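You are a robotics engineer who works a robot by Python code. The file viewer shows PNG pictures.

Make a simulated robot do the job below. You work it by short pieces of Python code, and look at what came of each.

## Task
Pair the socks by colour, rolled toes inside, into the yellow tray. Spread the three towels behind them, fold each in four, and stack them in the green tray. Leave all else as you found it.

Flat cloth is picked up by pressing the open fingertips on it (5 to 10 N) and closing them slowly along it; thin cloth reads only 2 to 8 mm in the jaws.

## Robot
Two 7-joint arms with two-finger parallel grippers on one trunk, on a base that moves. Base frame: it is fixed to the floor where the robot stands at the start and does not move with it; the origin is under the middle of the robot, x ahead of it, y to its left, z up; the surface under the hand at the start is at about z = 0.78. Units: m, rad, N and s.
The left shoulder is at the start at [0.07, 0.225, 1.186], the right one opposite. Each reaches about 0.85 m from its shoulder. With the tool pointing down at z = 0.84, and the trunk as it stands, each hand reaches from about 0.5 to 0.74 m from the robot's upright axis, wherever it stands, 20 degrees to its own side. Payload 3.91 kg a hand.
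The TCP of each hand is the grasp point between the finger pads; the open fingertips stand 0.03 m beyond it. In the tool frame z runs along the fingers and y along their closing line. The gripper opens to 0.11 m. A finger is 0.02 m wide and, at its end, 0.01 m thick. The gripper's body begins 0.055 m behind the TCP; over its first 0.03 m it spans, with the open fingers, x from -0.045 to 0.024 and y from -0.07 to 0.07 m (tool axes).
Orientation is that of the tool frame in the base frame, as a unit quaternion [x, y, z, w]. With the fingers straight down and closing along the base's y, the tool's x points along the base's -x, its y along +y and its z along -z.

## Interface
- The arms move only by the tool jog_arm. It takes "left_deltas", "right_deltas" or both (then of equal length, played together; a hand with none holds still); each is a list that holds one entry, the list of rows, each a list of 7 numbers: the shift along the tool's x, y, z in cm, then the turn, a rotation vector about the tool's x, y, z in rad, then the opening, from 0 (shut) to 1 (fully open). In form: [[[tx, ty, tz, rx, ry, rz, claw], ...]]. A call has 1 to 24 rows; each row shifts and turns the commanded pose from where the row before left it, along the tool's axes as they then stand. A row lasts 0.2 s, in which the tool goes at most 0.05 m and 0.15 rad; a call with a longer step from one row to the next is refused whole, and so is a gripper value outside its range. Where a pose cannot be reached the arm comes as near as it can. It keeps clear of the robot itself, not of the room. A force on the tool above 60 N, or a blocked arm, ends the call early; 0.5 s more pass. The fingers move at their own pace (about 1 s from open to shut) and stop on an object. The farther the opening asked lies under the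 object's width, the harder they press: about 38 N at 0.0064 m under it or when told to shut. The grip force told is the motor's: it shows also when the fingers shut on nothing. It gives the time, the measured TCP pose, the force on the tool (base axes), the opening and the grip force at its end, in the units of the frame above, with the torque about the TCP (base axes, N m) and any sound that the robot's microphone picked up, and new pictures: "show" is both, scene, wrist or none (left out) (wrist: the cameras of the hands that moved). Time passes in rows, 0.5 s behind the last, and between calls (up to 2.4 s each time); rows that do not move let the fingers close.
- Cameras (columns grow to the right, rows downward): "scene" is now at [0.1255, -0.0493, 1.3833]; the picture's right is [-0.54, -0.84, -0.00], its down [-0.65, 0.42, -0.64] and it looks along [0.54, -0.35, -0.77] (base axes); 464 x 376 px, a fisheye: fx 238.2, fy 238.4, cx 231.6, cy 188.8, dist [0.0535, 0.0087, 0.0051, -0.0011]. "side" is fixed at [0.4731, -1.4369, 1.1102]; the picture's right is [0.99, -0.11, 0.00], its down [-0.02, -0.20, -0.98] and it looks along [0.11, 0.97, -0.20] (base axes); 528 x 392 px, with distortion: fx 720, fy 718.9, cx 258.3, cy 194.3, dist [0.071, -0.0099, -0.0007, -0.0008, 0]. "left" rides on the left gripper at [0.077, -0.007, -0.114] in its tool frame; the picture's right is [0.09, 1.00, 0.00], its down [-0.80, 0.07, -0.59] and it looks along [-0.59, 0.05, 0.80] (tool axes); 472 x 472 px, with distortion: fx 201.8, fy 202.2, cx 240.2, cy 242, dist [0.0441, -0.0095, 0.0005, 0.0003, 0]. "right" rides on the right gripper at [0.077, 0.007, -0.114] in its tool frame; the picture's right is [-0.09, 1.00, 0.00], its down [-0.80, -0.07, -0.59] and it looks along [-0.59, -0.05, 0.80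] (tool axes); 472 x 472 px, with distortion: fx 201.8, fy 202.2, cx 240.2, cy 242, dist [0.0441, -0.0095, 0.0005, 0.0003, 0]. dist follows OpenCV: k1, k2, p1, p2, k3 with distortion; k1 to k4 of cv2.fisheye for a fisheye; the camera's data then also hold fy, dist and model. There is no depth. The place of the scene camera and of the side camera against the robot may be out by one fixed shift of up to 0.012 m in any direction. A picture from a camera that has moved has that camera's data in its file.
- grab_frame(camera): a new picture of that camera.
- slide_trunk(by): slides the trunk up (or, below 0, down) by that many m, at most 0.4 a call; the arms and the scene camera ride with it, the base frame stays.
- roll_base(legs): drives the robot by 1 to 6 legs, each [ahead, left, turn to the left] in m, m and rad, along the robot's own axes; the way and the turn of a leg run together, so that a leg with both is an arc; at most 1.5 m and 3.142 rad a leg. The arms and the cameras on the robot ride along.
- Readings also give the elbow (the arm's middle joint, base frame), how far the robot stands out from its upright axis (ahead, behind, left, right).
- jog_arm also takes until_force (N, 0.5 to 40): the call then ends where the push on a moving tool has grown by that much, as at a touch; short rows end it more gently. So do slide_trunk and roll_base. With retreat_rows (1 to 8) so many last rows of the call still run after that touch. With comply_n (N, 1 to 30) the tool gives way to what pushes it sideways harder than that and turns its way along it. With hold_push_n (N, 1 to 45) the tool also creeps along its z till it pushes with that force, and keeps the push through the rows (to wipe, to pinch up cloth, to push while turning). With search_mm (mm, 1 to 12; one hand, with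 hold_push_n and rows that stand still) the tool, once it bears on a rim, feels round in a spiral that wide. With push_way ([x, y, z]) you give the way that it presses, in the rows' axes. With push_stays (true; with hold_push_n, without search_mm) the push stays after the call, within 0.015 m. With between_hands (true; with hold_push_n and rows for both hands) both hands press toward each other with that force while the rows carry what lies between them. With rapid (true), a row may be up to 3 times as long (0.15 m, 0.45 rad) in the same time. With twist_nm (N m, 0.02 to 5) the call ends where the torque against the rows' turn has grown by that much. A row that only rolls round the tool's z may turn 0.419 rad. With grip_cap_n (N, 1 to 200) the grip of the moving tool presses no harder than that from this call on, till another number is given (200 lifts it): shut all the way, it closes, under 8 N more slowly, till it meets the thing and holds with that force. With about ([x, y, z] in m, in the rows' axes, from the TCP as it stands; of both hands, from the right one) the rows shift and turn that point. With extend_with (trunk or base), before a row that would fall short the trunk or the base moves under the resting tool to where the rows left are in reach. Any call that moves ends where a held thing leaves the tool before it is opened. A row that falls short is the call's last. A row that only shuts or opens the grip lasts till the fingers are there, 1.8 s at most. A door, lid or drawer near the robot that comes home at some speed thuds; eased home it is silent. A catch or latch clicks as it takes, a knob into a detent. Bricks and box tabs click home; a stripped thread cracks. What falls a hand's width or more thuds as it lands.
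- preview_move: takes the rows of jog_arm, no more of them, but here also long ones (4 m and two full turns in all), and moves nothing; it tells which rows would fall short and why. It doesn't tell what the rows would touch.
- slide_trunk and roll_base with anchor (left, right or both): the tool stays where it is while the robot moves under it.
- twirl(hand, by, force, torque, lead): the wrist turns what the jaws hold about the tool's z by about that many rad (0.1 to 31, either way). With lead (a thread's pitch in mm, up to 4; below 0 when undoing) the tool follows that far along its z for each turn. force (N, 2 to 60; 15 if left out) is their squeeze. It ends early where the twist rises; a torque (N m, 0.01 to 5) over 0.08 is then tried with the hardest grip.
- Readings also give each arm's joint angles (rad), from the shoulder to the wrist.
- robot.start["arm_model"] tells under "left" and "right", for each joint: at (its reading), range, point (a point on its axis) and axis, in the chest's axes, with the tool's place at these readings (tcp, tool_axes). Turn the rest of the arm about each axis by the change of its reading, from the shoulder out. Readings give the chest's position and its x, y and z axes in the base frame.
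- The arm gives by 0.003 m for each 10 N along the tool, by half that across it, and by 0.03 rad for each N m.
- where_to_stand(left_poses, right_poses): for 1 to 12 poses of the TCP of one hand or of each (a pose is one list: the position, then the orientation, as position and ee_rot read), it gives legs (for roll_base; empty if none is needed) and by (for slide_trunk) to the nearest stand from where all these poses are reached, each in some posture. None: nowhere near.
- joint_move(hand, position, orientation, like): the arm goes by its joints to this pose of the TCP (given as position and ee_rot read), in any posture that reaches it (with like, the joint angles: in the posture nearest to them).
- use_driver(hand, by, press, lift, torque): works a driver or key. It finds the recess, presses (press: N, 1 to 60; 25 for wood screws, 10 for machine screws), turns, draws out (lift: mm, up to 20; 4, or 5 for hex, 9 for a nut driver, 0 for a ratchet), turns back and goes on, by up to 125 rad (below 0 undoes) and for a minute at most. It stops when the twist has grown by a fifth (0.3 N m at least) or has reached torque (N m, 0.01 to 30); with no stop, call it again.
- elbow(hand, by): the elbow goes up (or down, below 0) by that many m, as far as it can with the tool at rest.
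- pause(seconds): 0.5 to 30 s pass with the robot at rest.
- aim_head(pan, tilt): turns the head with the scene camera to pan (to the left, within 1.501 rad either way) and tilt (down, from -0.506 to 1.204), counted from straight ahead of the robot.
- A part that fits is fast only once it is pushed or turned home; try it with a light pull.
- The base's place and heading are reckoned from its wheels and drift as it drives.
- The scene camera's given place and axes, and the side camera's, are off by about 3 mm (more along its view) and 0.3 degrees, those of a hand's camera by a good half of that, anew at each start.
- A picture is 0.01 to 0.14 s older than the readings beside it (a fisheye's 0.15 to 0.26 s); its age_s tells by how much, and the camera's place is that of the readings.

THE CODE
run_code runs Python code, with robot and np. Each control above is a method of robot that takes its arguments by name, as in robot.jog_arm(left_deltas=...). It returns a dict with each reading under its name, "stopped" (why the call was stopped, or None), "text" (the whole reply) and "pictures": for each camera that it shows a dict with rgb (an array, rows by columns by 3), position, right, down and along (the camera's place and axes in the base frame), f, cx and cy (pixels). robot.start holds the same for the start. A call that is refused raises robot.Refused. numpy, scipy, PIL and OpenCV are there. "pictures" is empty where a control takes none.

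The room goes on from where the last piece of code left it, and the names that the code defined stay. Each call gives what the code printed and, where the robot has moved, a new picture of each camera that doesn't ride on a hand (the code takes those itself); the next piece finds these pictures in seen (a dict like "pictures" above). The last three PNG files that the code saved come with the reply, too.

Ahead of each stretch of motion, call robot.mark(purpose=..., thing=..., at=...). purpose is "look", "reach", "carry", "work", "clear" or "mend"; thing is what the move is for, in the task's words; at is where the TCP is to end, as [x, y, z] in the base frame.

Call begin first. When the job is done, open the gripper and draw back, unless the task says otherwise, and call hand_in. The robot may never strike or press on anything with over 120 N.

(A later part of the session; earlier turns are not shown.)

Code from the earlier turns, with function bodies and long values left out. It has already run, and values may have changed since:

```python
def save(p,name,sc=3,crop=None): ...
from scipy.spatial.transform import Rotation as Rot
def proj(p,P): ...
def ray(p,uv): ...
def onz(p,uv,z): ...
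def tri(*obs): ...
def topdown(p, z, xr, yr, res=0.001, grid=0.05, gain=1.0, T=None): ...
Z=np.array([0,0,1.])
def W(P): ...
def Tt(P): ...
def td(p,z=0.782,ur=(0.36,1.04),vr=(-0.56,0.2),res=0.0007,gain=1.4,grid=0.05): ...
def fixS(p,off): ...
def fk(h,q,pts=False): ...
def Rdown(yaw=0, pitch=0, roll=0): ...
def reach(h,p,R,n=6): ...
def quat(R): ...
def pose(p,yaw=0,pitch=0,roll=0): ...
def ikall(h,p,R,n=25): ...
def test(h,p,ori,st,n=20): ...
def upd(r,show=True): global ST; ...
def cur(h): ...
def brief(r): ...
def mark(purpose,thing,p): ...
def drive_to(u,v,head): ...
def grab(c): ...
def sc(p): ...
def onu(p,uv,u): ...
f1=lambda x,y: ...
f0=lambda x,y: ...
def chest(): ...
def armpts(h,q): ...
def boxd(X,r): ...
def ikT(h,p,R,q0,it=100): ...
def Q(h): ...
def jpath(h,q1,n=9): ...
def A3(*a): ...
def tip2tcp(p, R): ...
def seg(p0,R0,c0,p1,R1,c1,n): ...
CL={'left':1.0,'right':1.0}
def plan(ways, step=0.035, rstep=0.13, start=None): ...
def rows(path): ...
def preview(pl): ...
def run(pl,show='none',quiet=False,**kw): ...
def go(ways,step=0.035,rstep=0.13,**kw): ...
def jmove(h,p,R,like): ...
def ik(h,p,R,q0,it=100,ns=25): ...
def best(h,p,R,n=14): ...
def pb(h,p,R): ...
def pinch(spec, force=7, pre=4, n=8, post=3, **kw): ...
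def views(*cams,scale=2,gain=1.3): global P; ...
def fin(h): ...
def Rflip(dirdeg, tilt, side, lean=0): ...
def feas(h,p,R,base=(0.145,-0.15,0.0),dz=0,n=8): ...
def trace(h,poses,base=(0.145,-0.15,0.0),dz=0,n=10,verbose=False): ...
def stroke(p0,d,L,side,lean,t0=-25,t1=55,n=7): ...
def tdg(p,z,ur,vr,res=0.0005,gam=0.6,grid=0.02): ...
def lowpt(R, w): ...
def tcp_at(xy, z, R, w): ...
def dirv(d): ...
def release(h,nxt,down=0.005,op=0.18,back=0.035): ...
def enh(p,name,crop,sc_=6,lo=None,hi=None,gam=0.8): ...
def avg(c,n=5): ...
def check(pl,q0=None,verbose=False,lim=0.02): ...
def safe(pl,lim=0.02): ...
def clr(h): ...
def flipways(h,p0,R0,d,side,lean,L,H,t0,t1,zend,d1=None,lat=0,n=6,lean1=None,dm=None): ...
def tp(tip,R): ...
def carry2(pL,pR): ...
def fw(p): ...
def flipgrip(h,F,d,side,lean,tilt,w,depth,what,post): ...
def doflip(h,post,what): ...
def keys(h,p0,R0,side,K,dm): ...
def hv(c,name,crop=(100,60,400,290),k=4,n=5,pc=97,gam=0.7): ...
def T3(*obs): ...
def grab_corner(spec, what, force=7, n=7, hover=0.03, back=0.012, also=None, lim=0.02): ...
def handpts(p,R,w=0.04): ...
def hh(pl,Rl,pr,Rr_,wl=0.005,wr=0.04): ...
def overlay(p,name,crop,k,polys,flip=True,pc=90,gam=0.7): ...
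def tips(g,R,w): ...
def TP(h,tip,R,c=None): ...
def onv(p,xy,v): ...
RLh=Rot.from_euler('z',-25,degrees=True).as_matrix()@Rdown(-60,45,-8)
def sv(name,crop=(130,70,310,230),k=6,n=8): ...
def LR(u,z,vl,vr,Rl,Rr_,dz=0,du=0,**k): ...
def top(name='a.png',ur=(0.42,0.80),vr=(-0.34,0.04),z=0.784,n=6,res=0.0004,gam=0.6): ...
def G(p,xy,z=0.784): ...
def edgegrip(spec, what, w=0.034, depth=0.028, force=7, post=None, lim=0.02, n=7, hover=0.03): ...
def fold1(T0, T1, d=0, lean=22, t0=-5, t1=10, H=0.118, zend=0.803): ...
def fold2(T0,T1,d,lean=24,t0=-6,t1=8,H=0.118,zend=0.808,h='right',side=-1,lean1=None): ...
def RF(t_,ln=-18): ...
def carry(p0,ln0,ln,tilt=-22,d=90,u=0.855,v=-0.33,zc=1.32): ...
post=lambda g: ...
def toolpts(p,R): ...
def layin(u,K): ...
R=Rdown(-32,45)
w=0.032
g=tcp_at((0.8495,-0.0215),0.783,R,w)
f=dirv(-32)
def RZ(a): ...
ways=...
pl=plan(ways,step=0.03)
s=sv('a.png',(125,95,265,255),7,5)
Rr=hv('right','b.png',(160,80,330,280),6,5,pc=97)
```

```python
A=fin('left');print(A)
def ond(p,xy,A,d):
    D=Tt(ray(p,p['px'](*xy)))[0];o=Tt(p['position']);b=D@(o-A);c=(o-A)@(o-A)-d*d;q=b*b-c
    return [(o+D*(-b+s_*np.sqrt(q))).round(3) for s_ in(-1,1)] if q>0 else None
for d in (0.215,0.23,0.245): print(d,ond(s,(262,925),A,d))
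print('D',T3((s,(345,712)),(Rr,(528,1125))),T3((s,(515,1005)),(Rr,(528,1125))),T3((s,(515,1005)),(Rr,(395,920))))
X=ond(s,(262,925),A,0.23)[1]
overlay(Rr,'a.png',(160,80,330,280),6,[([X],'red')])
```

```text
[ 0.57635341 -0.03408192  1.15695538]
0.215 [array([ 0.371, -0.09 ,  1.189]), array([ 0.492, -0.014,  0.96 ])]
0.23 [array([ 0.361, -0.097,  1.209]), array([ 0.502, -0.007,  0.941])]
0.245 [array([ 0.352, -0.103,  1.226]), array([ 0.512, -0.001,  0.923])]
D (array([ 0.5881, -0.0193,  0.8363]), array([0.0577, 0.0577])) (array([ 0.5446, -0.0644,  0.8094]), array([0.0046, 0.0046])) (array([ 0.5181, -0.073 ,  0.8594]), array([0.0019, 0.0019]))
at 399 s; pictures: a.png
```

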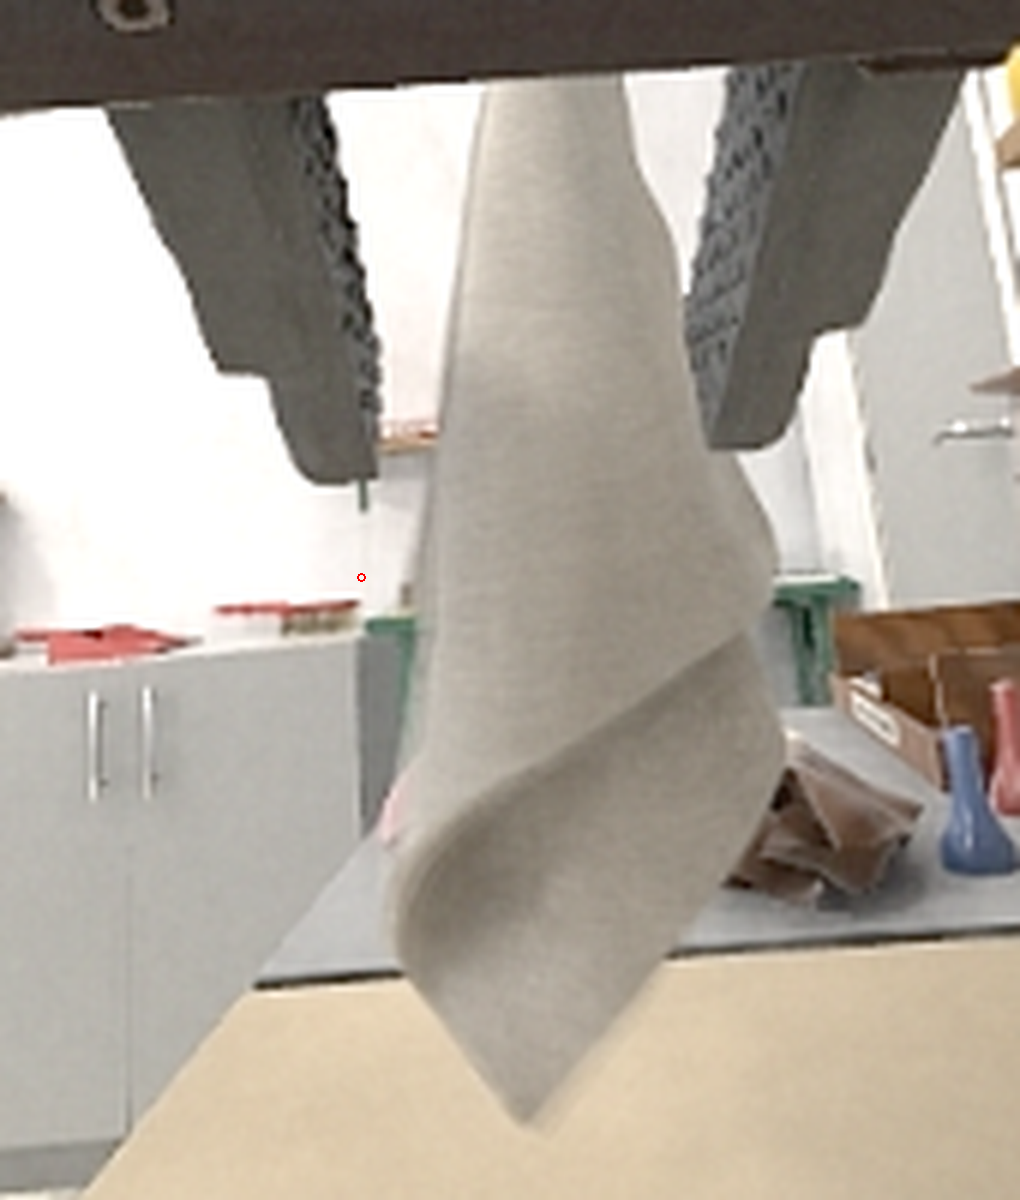

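```python
def ease(spec,n):
    # smooth start and stop from the present pose to the given one; spec: hand -> (p,R,claw)
    o=[];st={h:(*cur(h),CL[h]) for h in spec}
    for k in range(1,n+1):
        f=(1-np.cos(np.pi*k/n))/2;f=0.75*f+0.25*k/n;wv={}
        for h,(p1,R1,c1) in spec.items():
            p0,R0,c0=st[h];c1=c0 if c1 is None else c1;t0=p0+0.03*R0[:,2];t1=p1+0.03*R1[:,2]
            R_=R0@Rot.from_rotvec(Rot.from_matrix(R0.T@R1).as_rotvec()*f).as_matrix();wv[h]=(tp(t0+(t1-t0)*f,R_),R_,c0+(c1-c0)*f)
        o.append(wv)
    return o
ways=ease({**TP('left',(0.61,-0.03,1.19),Rdown(-28,45,-6)),**TP('right',(0.53,-0.175,0.955),Rdown(72,70))},14)
pl=plan(ways,step=0.045,rstep=0.145)
mark('reach','white towel, second corner',ways[-1]['right'][0])
if safe(pl): run(pl)
```

```text
left 14 rows ikerr 0.0 margin (0.28, 4) qend [ 2.38  1.09 -1.63  2.23 -1.18  0.26  2.4 ] {}
right 14 rows ikerr 0.0001 margin (0.15, 4) qend [ 0.63  1.35 -1.11  2.36 -0.25  0.14  1.03] {}
preview: every row is in reach
t 402.7 stopped None
  left [ 0.5928 -0.0174  1.2111] z [ 0.57 -0.42 -0.7 ] y [ 0.53  0.84 -0.08] F [-1.   1.8 -1.7] w 0.0034 g 37.8 q [2.274, 1.107, -1.482, 2.236, -1.243, 0.248, 2.391] el [0.33 0.34 1.28]
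  right [ 0.5206 -0.202   0.9652] z [ 0.29  0.89 -0.35] y [-0.95  0.3  -0.  ] F [-1.2  2.5  2.4] w 0.0406 g 0.0 q [1.616, 1.335, -2.162, 2.374, -0.037, 0.138, 1.101] el [ 0.3  -0.66  1.18]
   ["left joints allow a turn about the tool's z of: [5.411, -0.524]", "right joints allow a turn about the tool's z of: [1.92, -4.014]"]
at 403 s; pictures: scene, side
```

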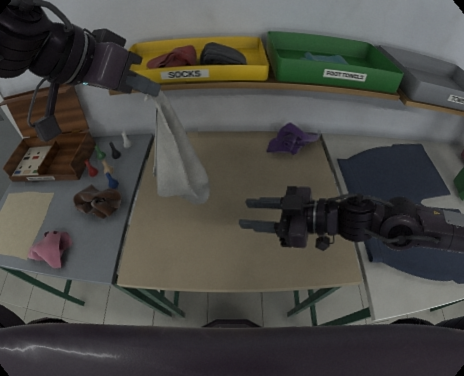

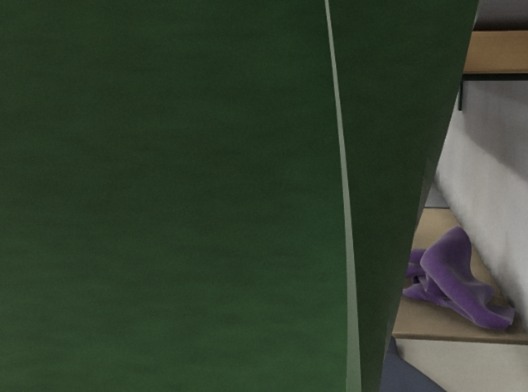

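```python
s=sv('a.png',(135,75,285,245),6,5);Rr=hv('right','b.png',(160,80,330,280),6,5,pc=97)
```

```text
at 403 s; pictures: a.png, b.png
```

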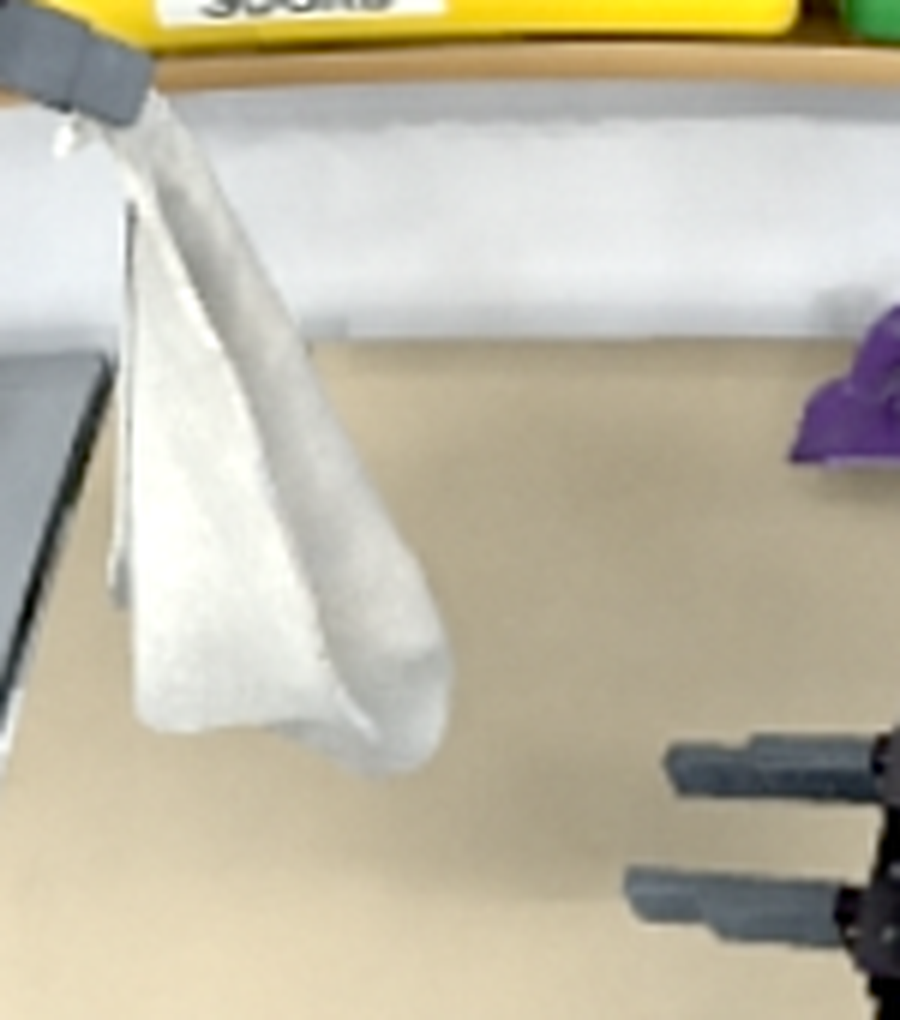

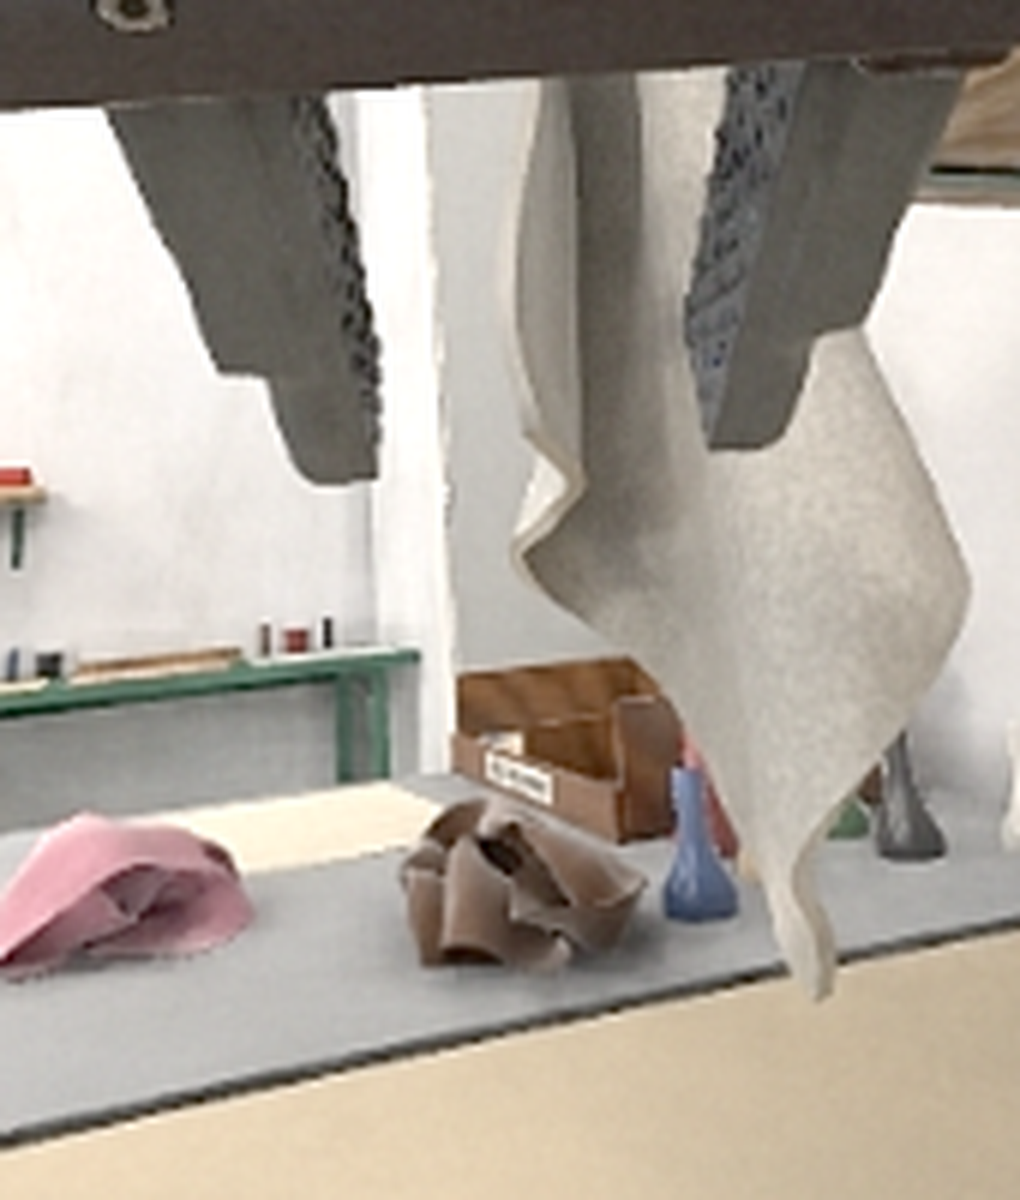

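```python
C=T3((s,(375,735)),(Rr,(528,435)));print(C,np.linalg.norm(C[0]-fin('left')))
print('knee',T3((s,(290,722)),(Rr,(580,485))),'knee2',T3((s,(150,725)),(Rr,(515,548))))
p,R=cur('right');print((R.T@(C[0]-p)).round(4))
R2=hv('right','b.png',(215,170,265,240),14,8,pc=97,gam=1);s2=sv('a.png',(165,170,220,215),18,8)
```

```text
(array([ 0.5617, -0.0799,  0.9629]), array([0.0004, 0.0004])) 0.23745613741425606
knee (array([ 0.5812, -0.0468,  0.9516]), array([0.0046, 0.0046])) knee2 (array([0.585 , 0.012 , 0.9405]), array([0.0024, 0.0024]))
[-0.0424 -0.0022  0.1216]
at 403 s; pictures: b.png, a.png
```

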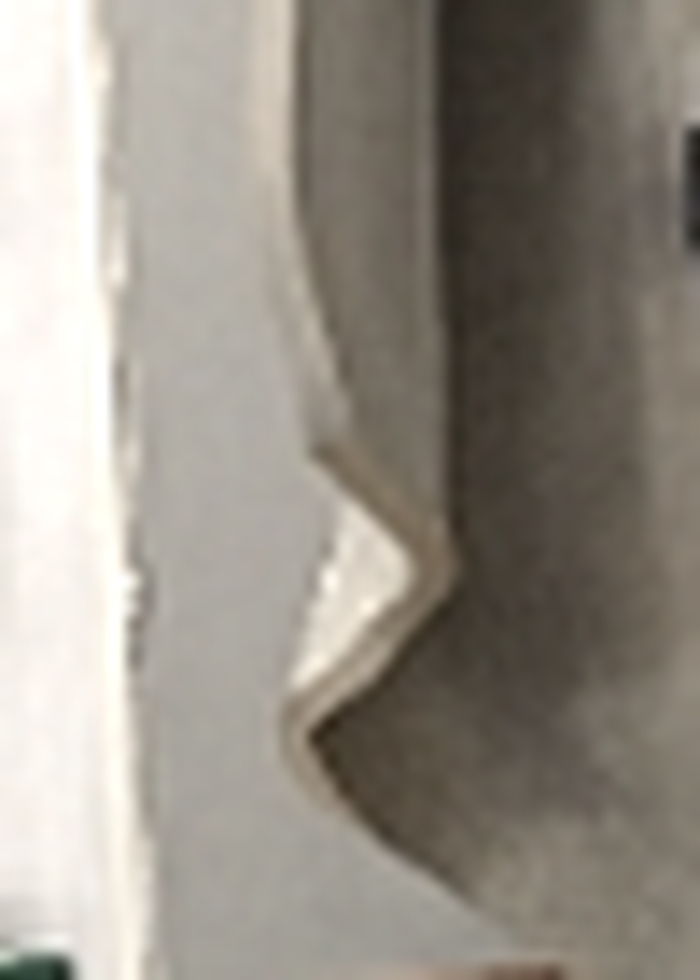

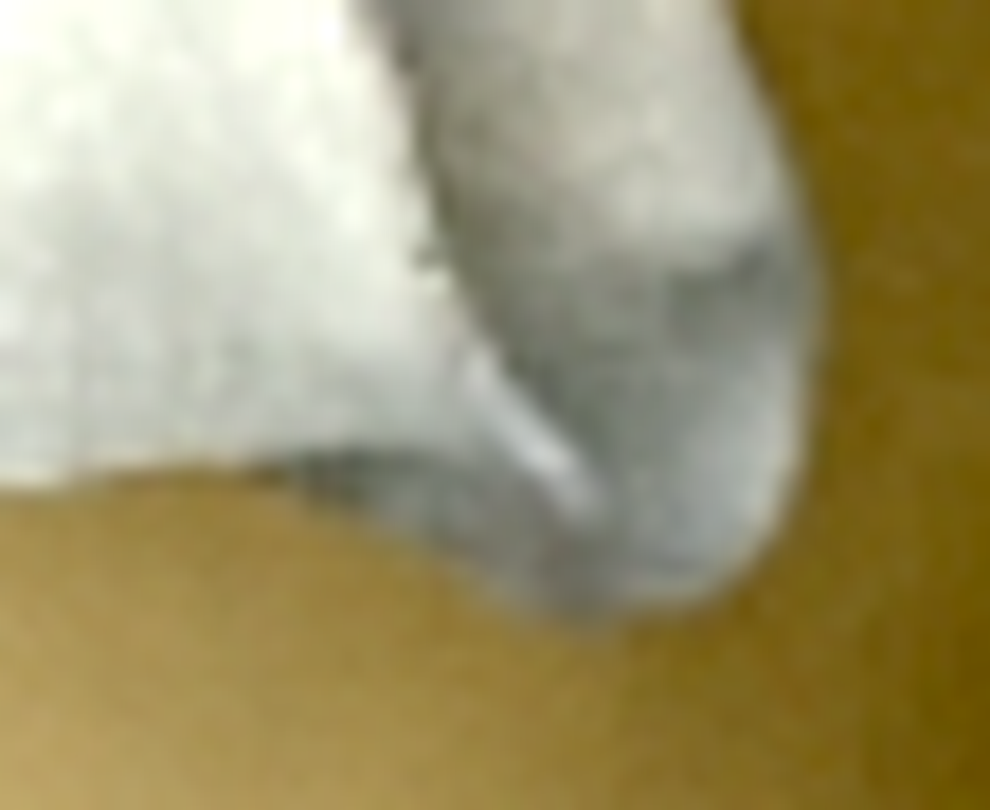

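```python
R=Rdown(66,78);tip=C[0]+dirv(63)*0.025+Z*0.002
ways=[TP('right',tip-R[:,2]*0.045,R,0.032/0.11),{**TP('right',tip,R),'n':3}]
pl=plan(ways,step=0.025)
if safe(pl):
    mark('reach','white towel, second corner',ways[-1]['right'][0]);run(pl,quiet=True)
    mark('work','white towel, second corner',ways[-1]['right'][0]);go([{'right':(None,None,0),'n':3},{'right':(None,None,0),'n':2}])
    s=sv('a.png',(135,75,285,245),6,3);Rr=hv('right','b.png',(160,80,330,280),6,3,pc=97)
```

```text
right 7 rows ikerr 0.0001 margin (0.16, 4) qend [ 0.83  0.9  -1.39  2.2  -0.05 -0.18  0.99] {}
preview: every row is in reach
t 411.0 stopped None
  left [ 0.5928 -0.0168  1.211 ] z [ 0.57 -0.42 -0.7 ] y [ 0.53  0.84 -0.08] F [-0.2  1.5 -1. ] w 0.0034 g 38.5 q [2.274, 1.108, -1.484, 2.238, -1.241, 0.248, 2.393] el [0.33 0.34 1.28]
  right [ 0.5617 -0.084   0.9718] z [ 0.4   0.89 -0.21] y [-0.91  0.41  0.  ] F [-0.7  4.   1.2] w 0.0034 g 8.9 q [1.401, 0.841, -2.033, 2.199, 0.295, -0.208, 1.175] el [ 0.42 -0.58  1.14]
   ["right joints allow a turn about the tool's z of: [1.92, -4.363]"]
at 411 s; pictures: scene, side, a.png, b.png
```

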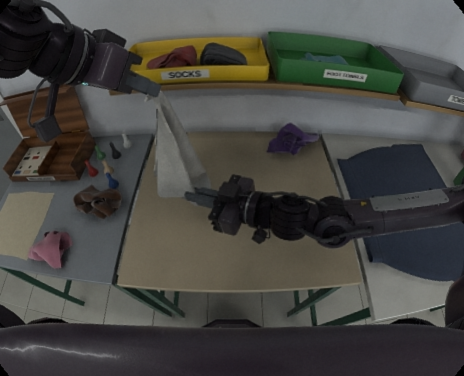

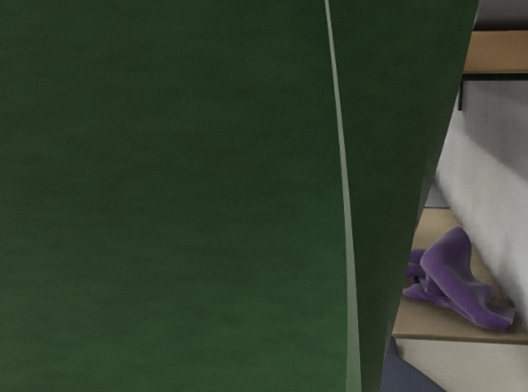

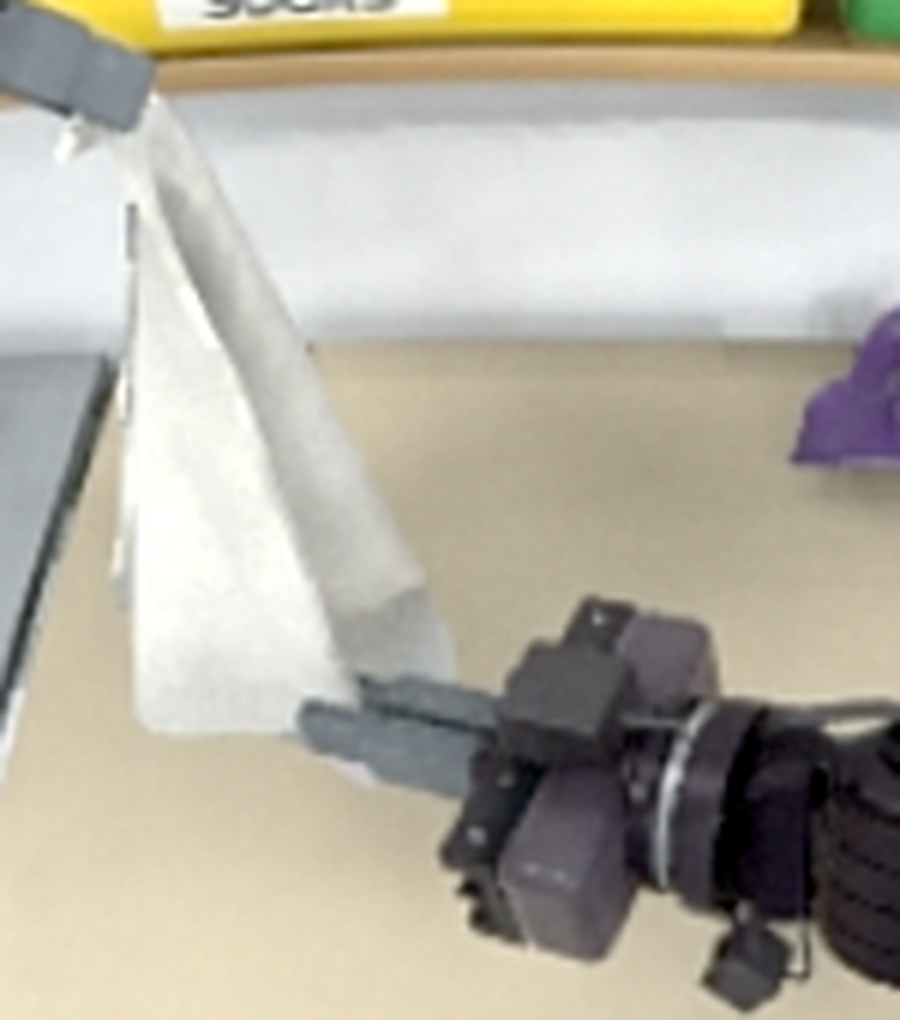

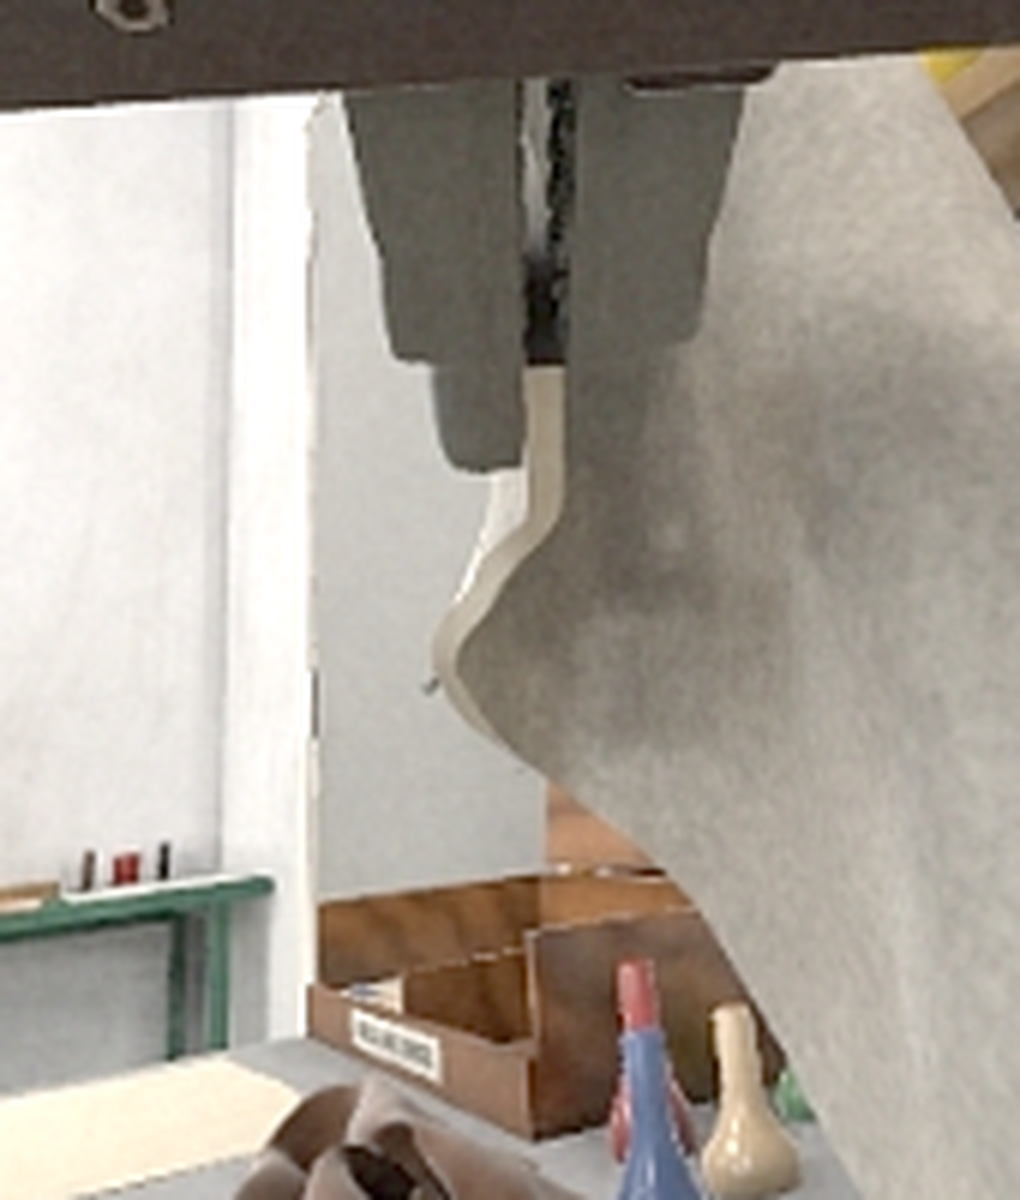

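```python
ways=[{**TP('left',(0.615,-0.035,1.175),Rdown(-32,45,-4)),**TP('right',(0.585,-0.115,0.985),Rdown(72,68)),'n':3},
      {**TP('left',(0.625,-0.05,1.14),Rdown(-38,44,-2)),**TP('right',(0.61,-0.21,1.03),Rdown(82,48)),'n':5},
      {**TP('left',(0.645,-0.066,1.10),Rdown(-42,44,0)),**TP('right',(0.645,-0.268,1.085),Rflip(0,-15,1,28)),'n':5},
      {**TP('left',(0.655,-0.069,1.09),Rdown(-42,45,0)),**TP('right',(0.655,-0.279,1.088),Rflip(0,-22,1,25)),'n':3}]
pl=plan(ways,step=0.03)
print([round(float(np.linalg.norm(a[0]+0.03*a[1][:,2]-b[0]-0.03*b[1][:,2])),3) for a,b in zip(pl['left'],pl['right'])])
mark('work','white towel, spread',ways[-1]['right'][0])
if safe(pl): run(pl)
```

```text
[0.229, 0.22, 0.213, 0.208, 0.201, 0.195, 0.192, 0.192, 0.195, 0.192, 0.191, 0.193, 0.197, 0.203, 0.205, 0.207, 0.21]
left 16 rows ikerr 0.0 margin (0.28, 4) qend [ 1.96  1.01 -1.58  2.17 -1.02 -0.01  2.1 ] {}
right 16 rows ikerr 0.0001 margin (0.29, 4) qend [ 2.21  1.02 -1.83  2.   -1.1   0.34  1.06] {}
preview: every row is in reach
t 414.7 stopped None
  left [ 0.6391 -0.0552  1.1108] z [ 0.52 -0.47 -0.71] y [ 0.67  0.75 -0.  ] F [-0.5  0.4 -0.6] w 0.0034 g 37.9 q [2.033, 1.025, -1.646, 2.194, -0.997, 0.002, 2.121] el [0.37 0.32 1.26]
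  right [ 0.644  -0.2924  1.1126] z [ 0.34  0.43 -0.84] y [-0.93  0.01 -0.38] F [-2.8  4.5  0.2] w 0.0034 g 9.4 q [2.374, 0.99, -2.016, 2.033, -0.99, 0.372, 1.117] el [ 0.35 -0.61  1.31]
   ["left joints allow a turn about the tool's z of: [5.236, -0.873]", "right joints allow a turn about the tool's z of: [1.92, -4.189]"]
at 415 s; pictures: scene, side
```

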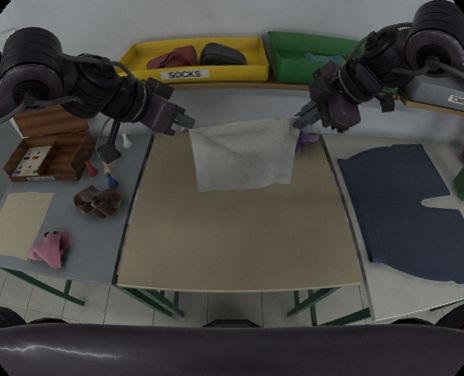

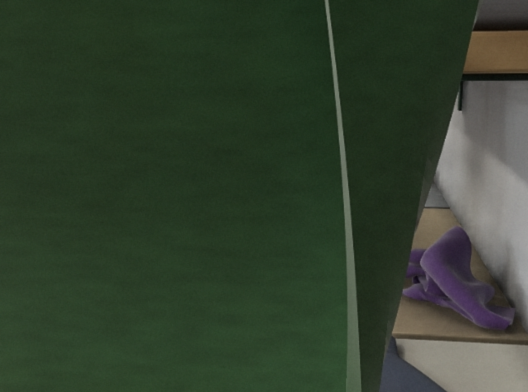

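```python
s=sv('a.png',(150,90,330,240),6,4);Rr=hv('right','b.png',(60,0,420,290),3,3);L=hv('left','c.png',(60,0,420,290),3,3)
```

```text
at 417 s; pictures: a.png, b.png, c.png
```

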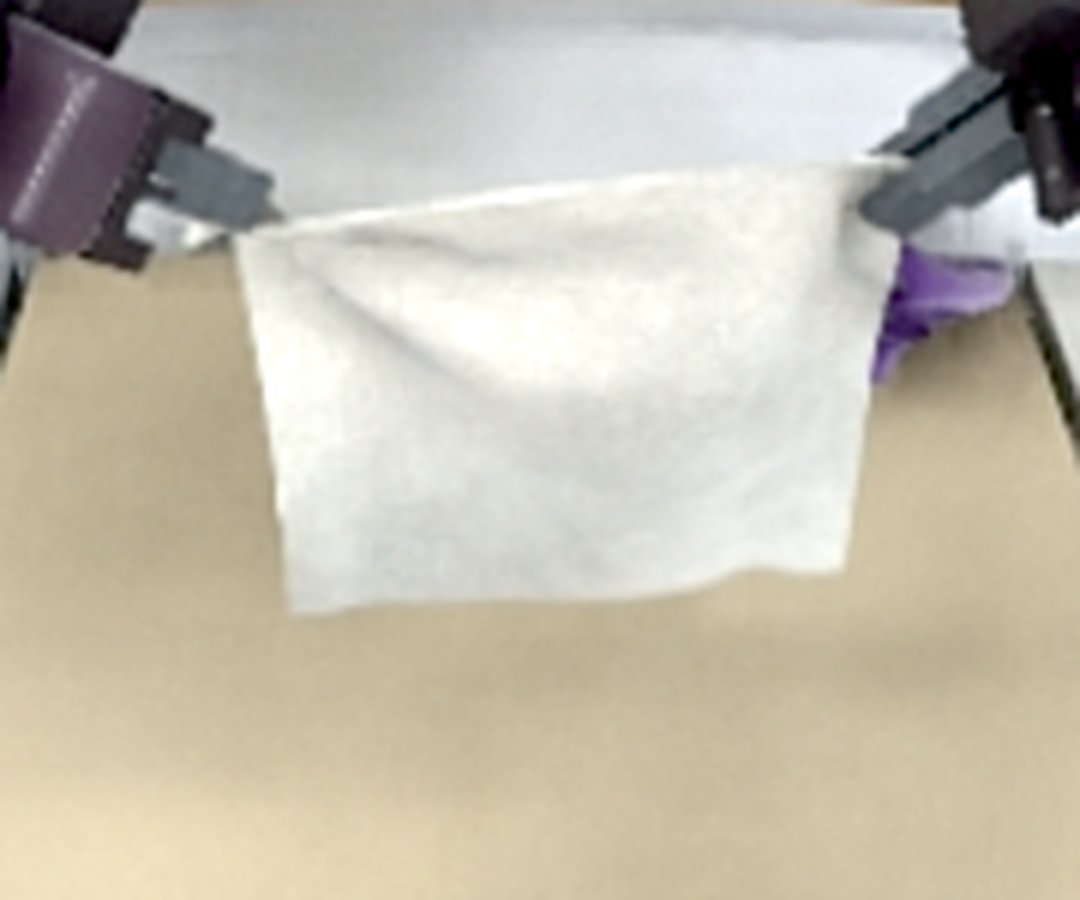

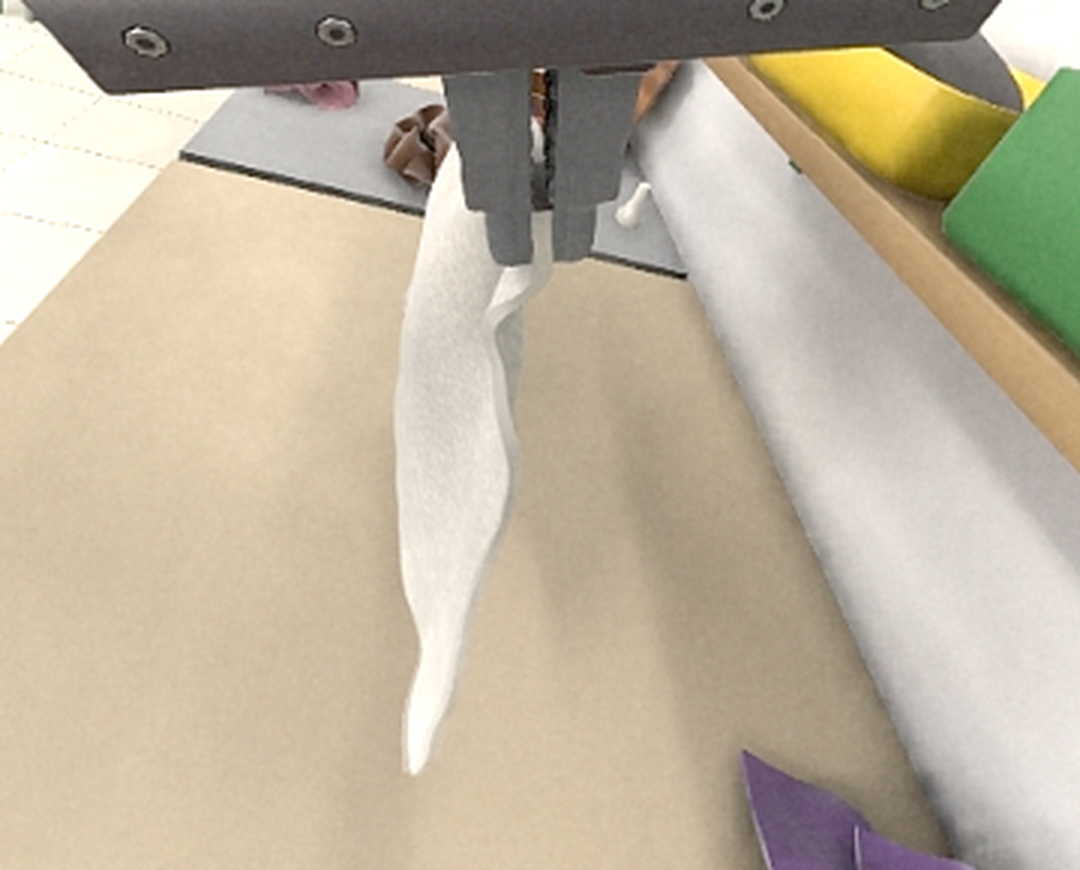

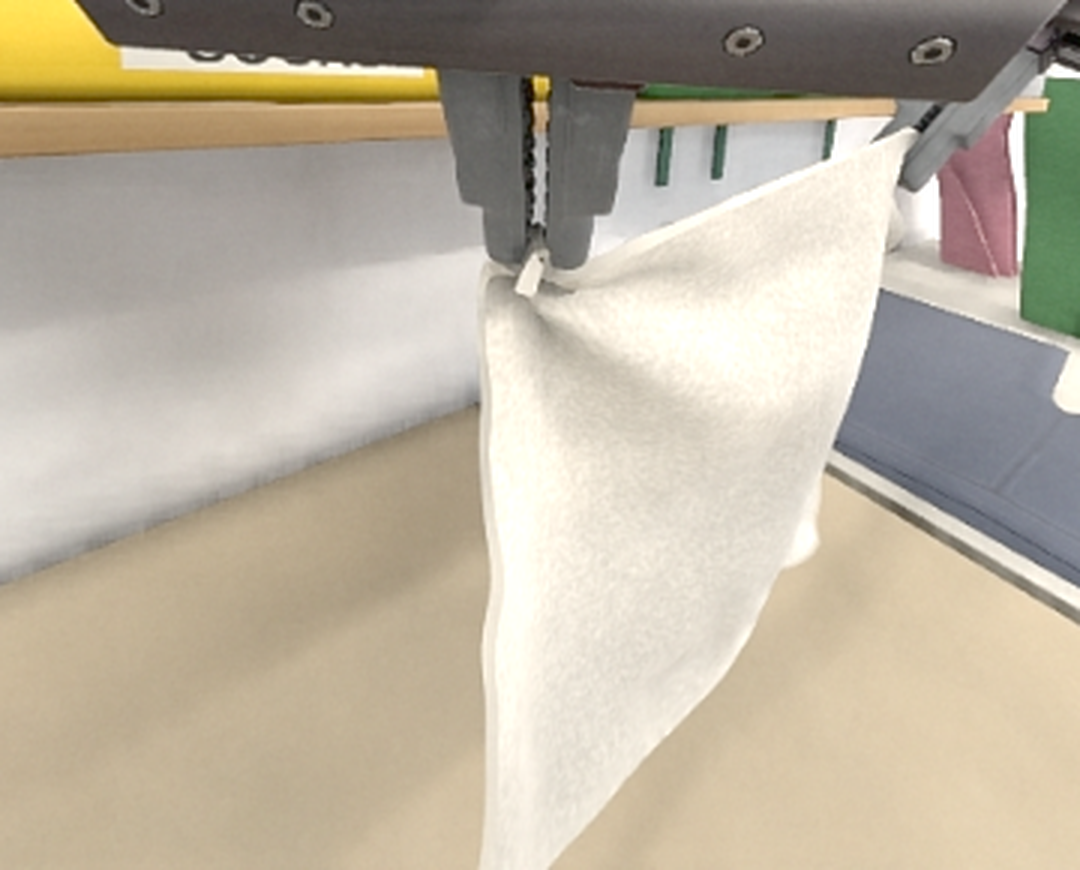

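```python
BR=T3((s,(843,572)),(Rr,(413,775)));print(BR)
hang=1.089-BR[0][2];print(hang)
def laydown(vl,vr,zt,uend=0.485,ut=0.705):
    Rl=Rdown(-28,54);Rr_=Rflip(0,-48,1,22)
    return [LR(ut-0.02,zt+0.04,vl,vr,Rdown(-34,50),Rflip(0,-38,1,24),n=3),LR(ut+0.002,zt+0.014,vl,vr,Rl,Rr_,n=3),LR(ut,zt+0.005,vl,vr,Rl,Rr_,n=1),
      LR(ut-0.035,zt-0.018,vl,vr,Rl,Rr_,n=2),LR((ut+uend)/2-0.005,(zt+0.795)/2,vl,vr,Rdown(-36,44),Rflip(0,-40,1,22),n=6),LR(uend+0.02,0.815,vl,vr-0.001,Rdown(-42,33),Rflip(0,-30,1,25),n=6),
      LR(uend,0.796,vl,vr-0.001,Rdown(-46,29),Rflip(0,-25,1,26),dz=0.003,du=-0.004,n=3)]
ways=laydown(-0.069,-0.279,0.78+hang)
pl=plan(ways,step=0.025)
mark('work','white towel, spread',ways[-1]['right'][0])
if 0.2<hang<0.28 and safe(pl):
    run(pl);top(ur=(0.42,0.80),vr=(-0.36,0.02),gam=0.8);hv('right','b.png',(0,40,472,290),2.5,3);hv('left','c.png',(0,40,472,290),2.5,3);
```

```text
(array([ 0.6808, -0.3157,  0.8594]), array([0.0041, 0.0041]))
0.22959999999999992
left 24 rows ikerr 0.0 margin (0.13, 4) qend [ 0.63  1.02 -1.2   2.36 -0.92 -0.76  1.59] {}
right 24 rows ikerr 0.0001 margin (0.08, 4) qend [ 0.31  1.4  -1.04  2.42 -0.46 -0.49  0.34] {'shelf': 0.045}
preview: every row is in reach
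t 422.5 stopped None
  left [ 0.4766 -0.0591  0.8223] z [ 0.34 -0.35 -0.87] y [ 0.72  0.69 -0.  ] F [-0.   0.6 -0.5] w 0.0034 g 38.1 q [1.485, 0.972, -2.117, 2.384, -0.585, -0.658, 1.78] el [0.4  0.32 1.16]
  right [ 0.4693 -0.2953  0.8239] z [ 0.38  0.44 -0.81] y [-0.91  0.   -0.42] F [0.8 3.8 1.3] w 0.0034 g 9.1 q [1.36, 1.401, -2.131, 2.433, -0.323, -0.478, 0.401] el [ 0.28 -0.67  1.16]
   ["left joints allow a turn about the tool's z of: [4.887, -1.222]", "right joints allow a turn about the tool's z of: [2.618, -3.491]"]
at 422 s; pictures: scene, side, a.png, b.png, c.png
```

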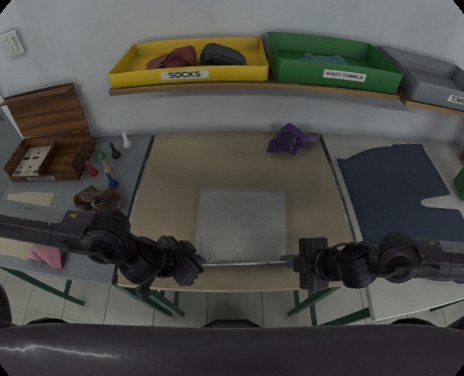

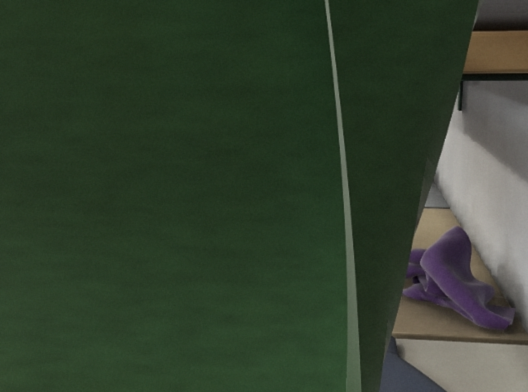

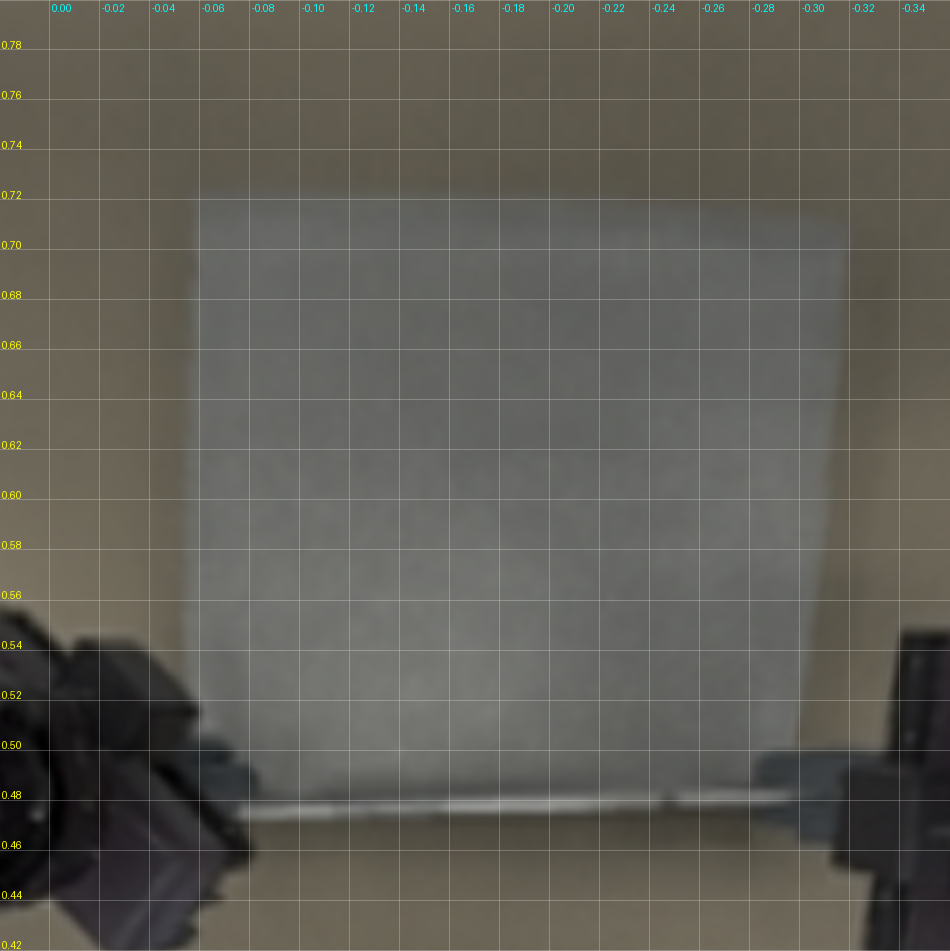

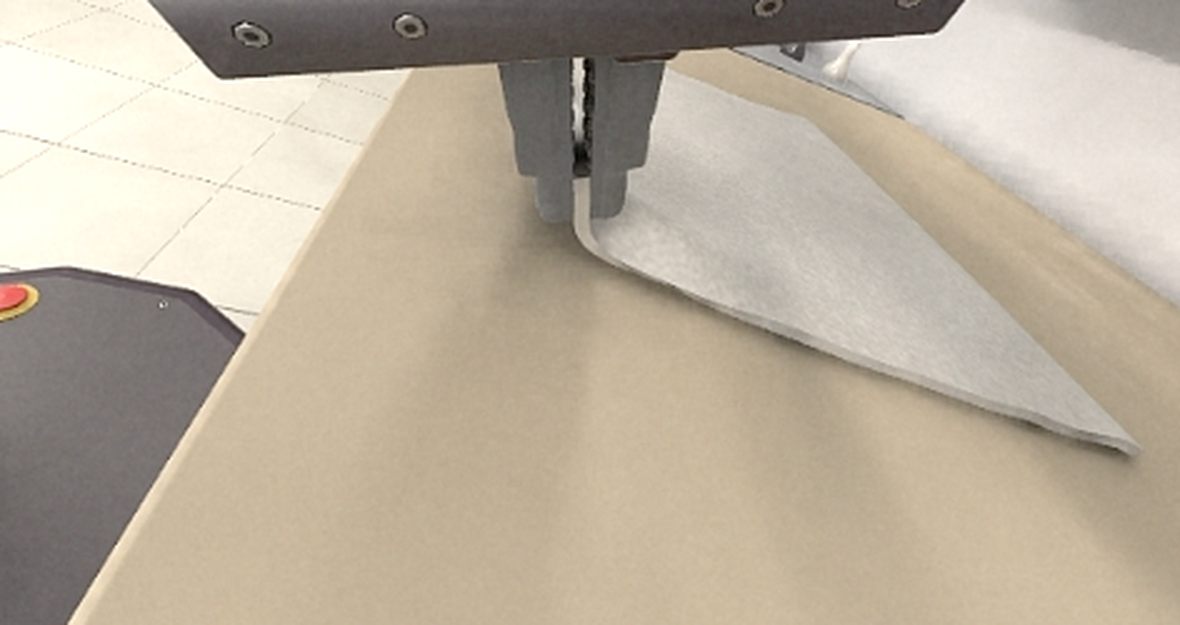

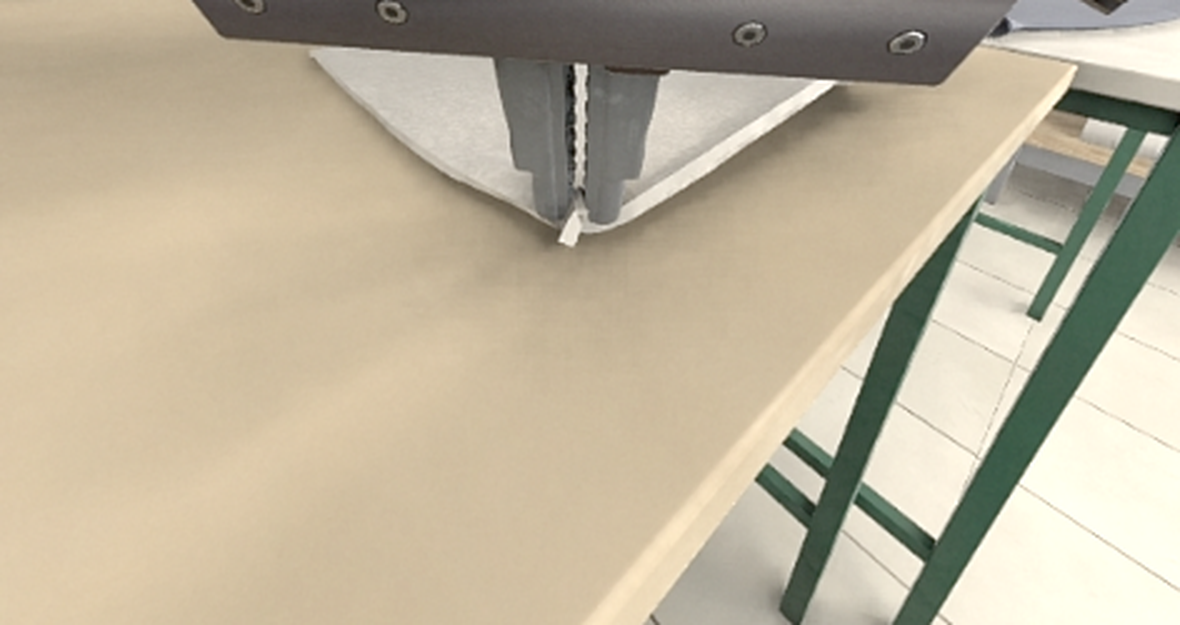

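```python
def letgo(vl,vr,u,what):
    pl_,Rl=cur('left');pr_,Rr_=cur('right');w=0.034/0.11
    ways=[{'left':(pl_-Z*0.004,Rl,0.03/0.11),'right':(pr_,Rr_,0.028/0.11),'n':3},{'left':(None,None,None),'n':1},
      {'left':(pl_+Z*0.02,Rl,w),'right':(pr_+A3(-0.008,-0.004,0.025),Rr_,w),'n':2},
      {**TP('left',(u+0.004,vl,0.832),Rflip(-2,-4,-1,30)),**TP('right',(u,vr,0.832),Rflip(-2,-4,1,30))}]
    pl=plan(ways,step=0.025)
    mark('clear',what,ways[-1]['right'][0])
    if safe(pl): run(pl);return True
if letgo(-0.065,-0.283,0.47,'white towel, spread'):
    top(ur=(0.40,0.76),vr=(-0.36,0.02),gam=0.8);Rr=hv('right','b.png',(0,0,472,290),2.5,3);L=hv('left','c.png',(0,0,472,290),2.5,3)
```

```text
left 13 rows ikerr 0.0001 margin (0.11, 4) qend [ 1.01  1.12 -1.36  2.3  -1.01 -0.16  0.95] {}
right 13 rows ikerr 0.0024 margin (0.03, 4) qend [ 0.44  1.29 -0.77  2.34 -1.07 -0.11  0.82] {}
preview: every row is in reach
t 425.5 stopped None
  left [ 0.4732 -0.0499  0.8576] z [ 0.04 -0.5  -0.86] y [ 1.   -0.04  0.07] F [-0.7  3.3 -2.3] w 0.0344 g 0.0 q [1.677, 1.089, -2.114, 2.335, -0.696, -0.086, 1.035] el [0.37 0.34 1.19]
  right [ 0.4683 -0.297   0.8578] z [ 0.08  0.5  -0.86] y [-1.    0.04 -0.07] F [-0.4  0.7 -1.4] w 0.0338 g 0.1 q [1.525, 1.34, -1.948, 2.367, -0.799, -0.059, 0.909] el [ 0.3  -0.66  1.17]
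   ["left joints allow a turn about the tool's z of: [4.014, -1.92]", "right joints allow a turn about the tool's z of: [2.094, -3.84]"]
at 425 s; pictures: scene, side, a.png, b.png, c.png
```

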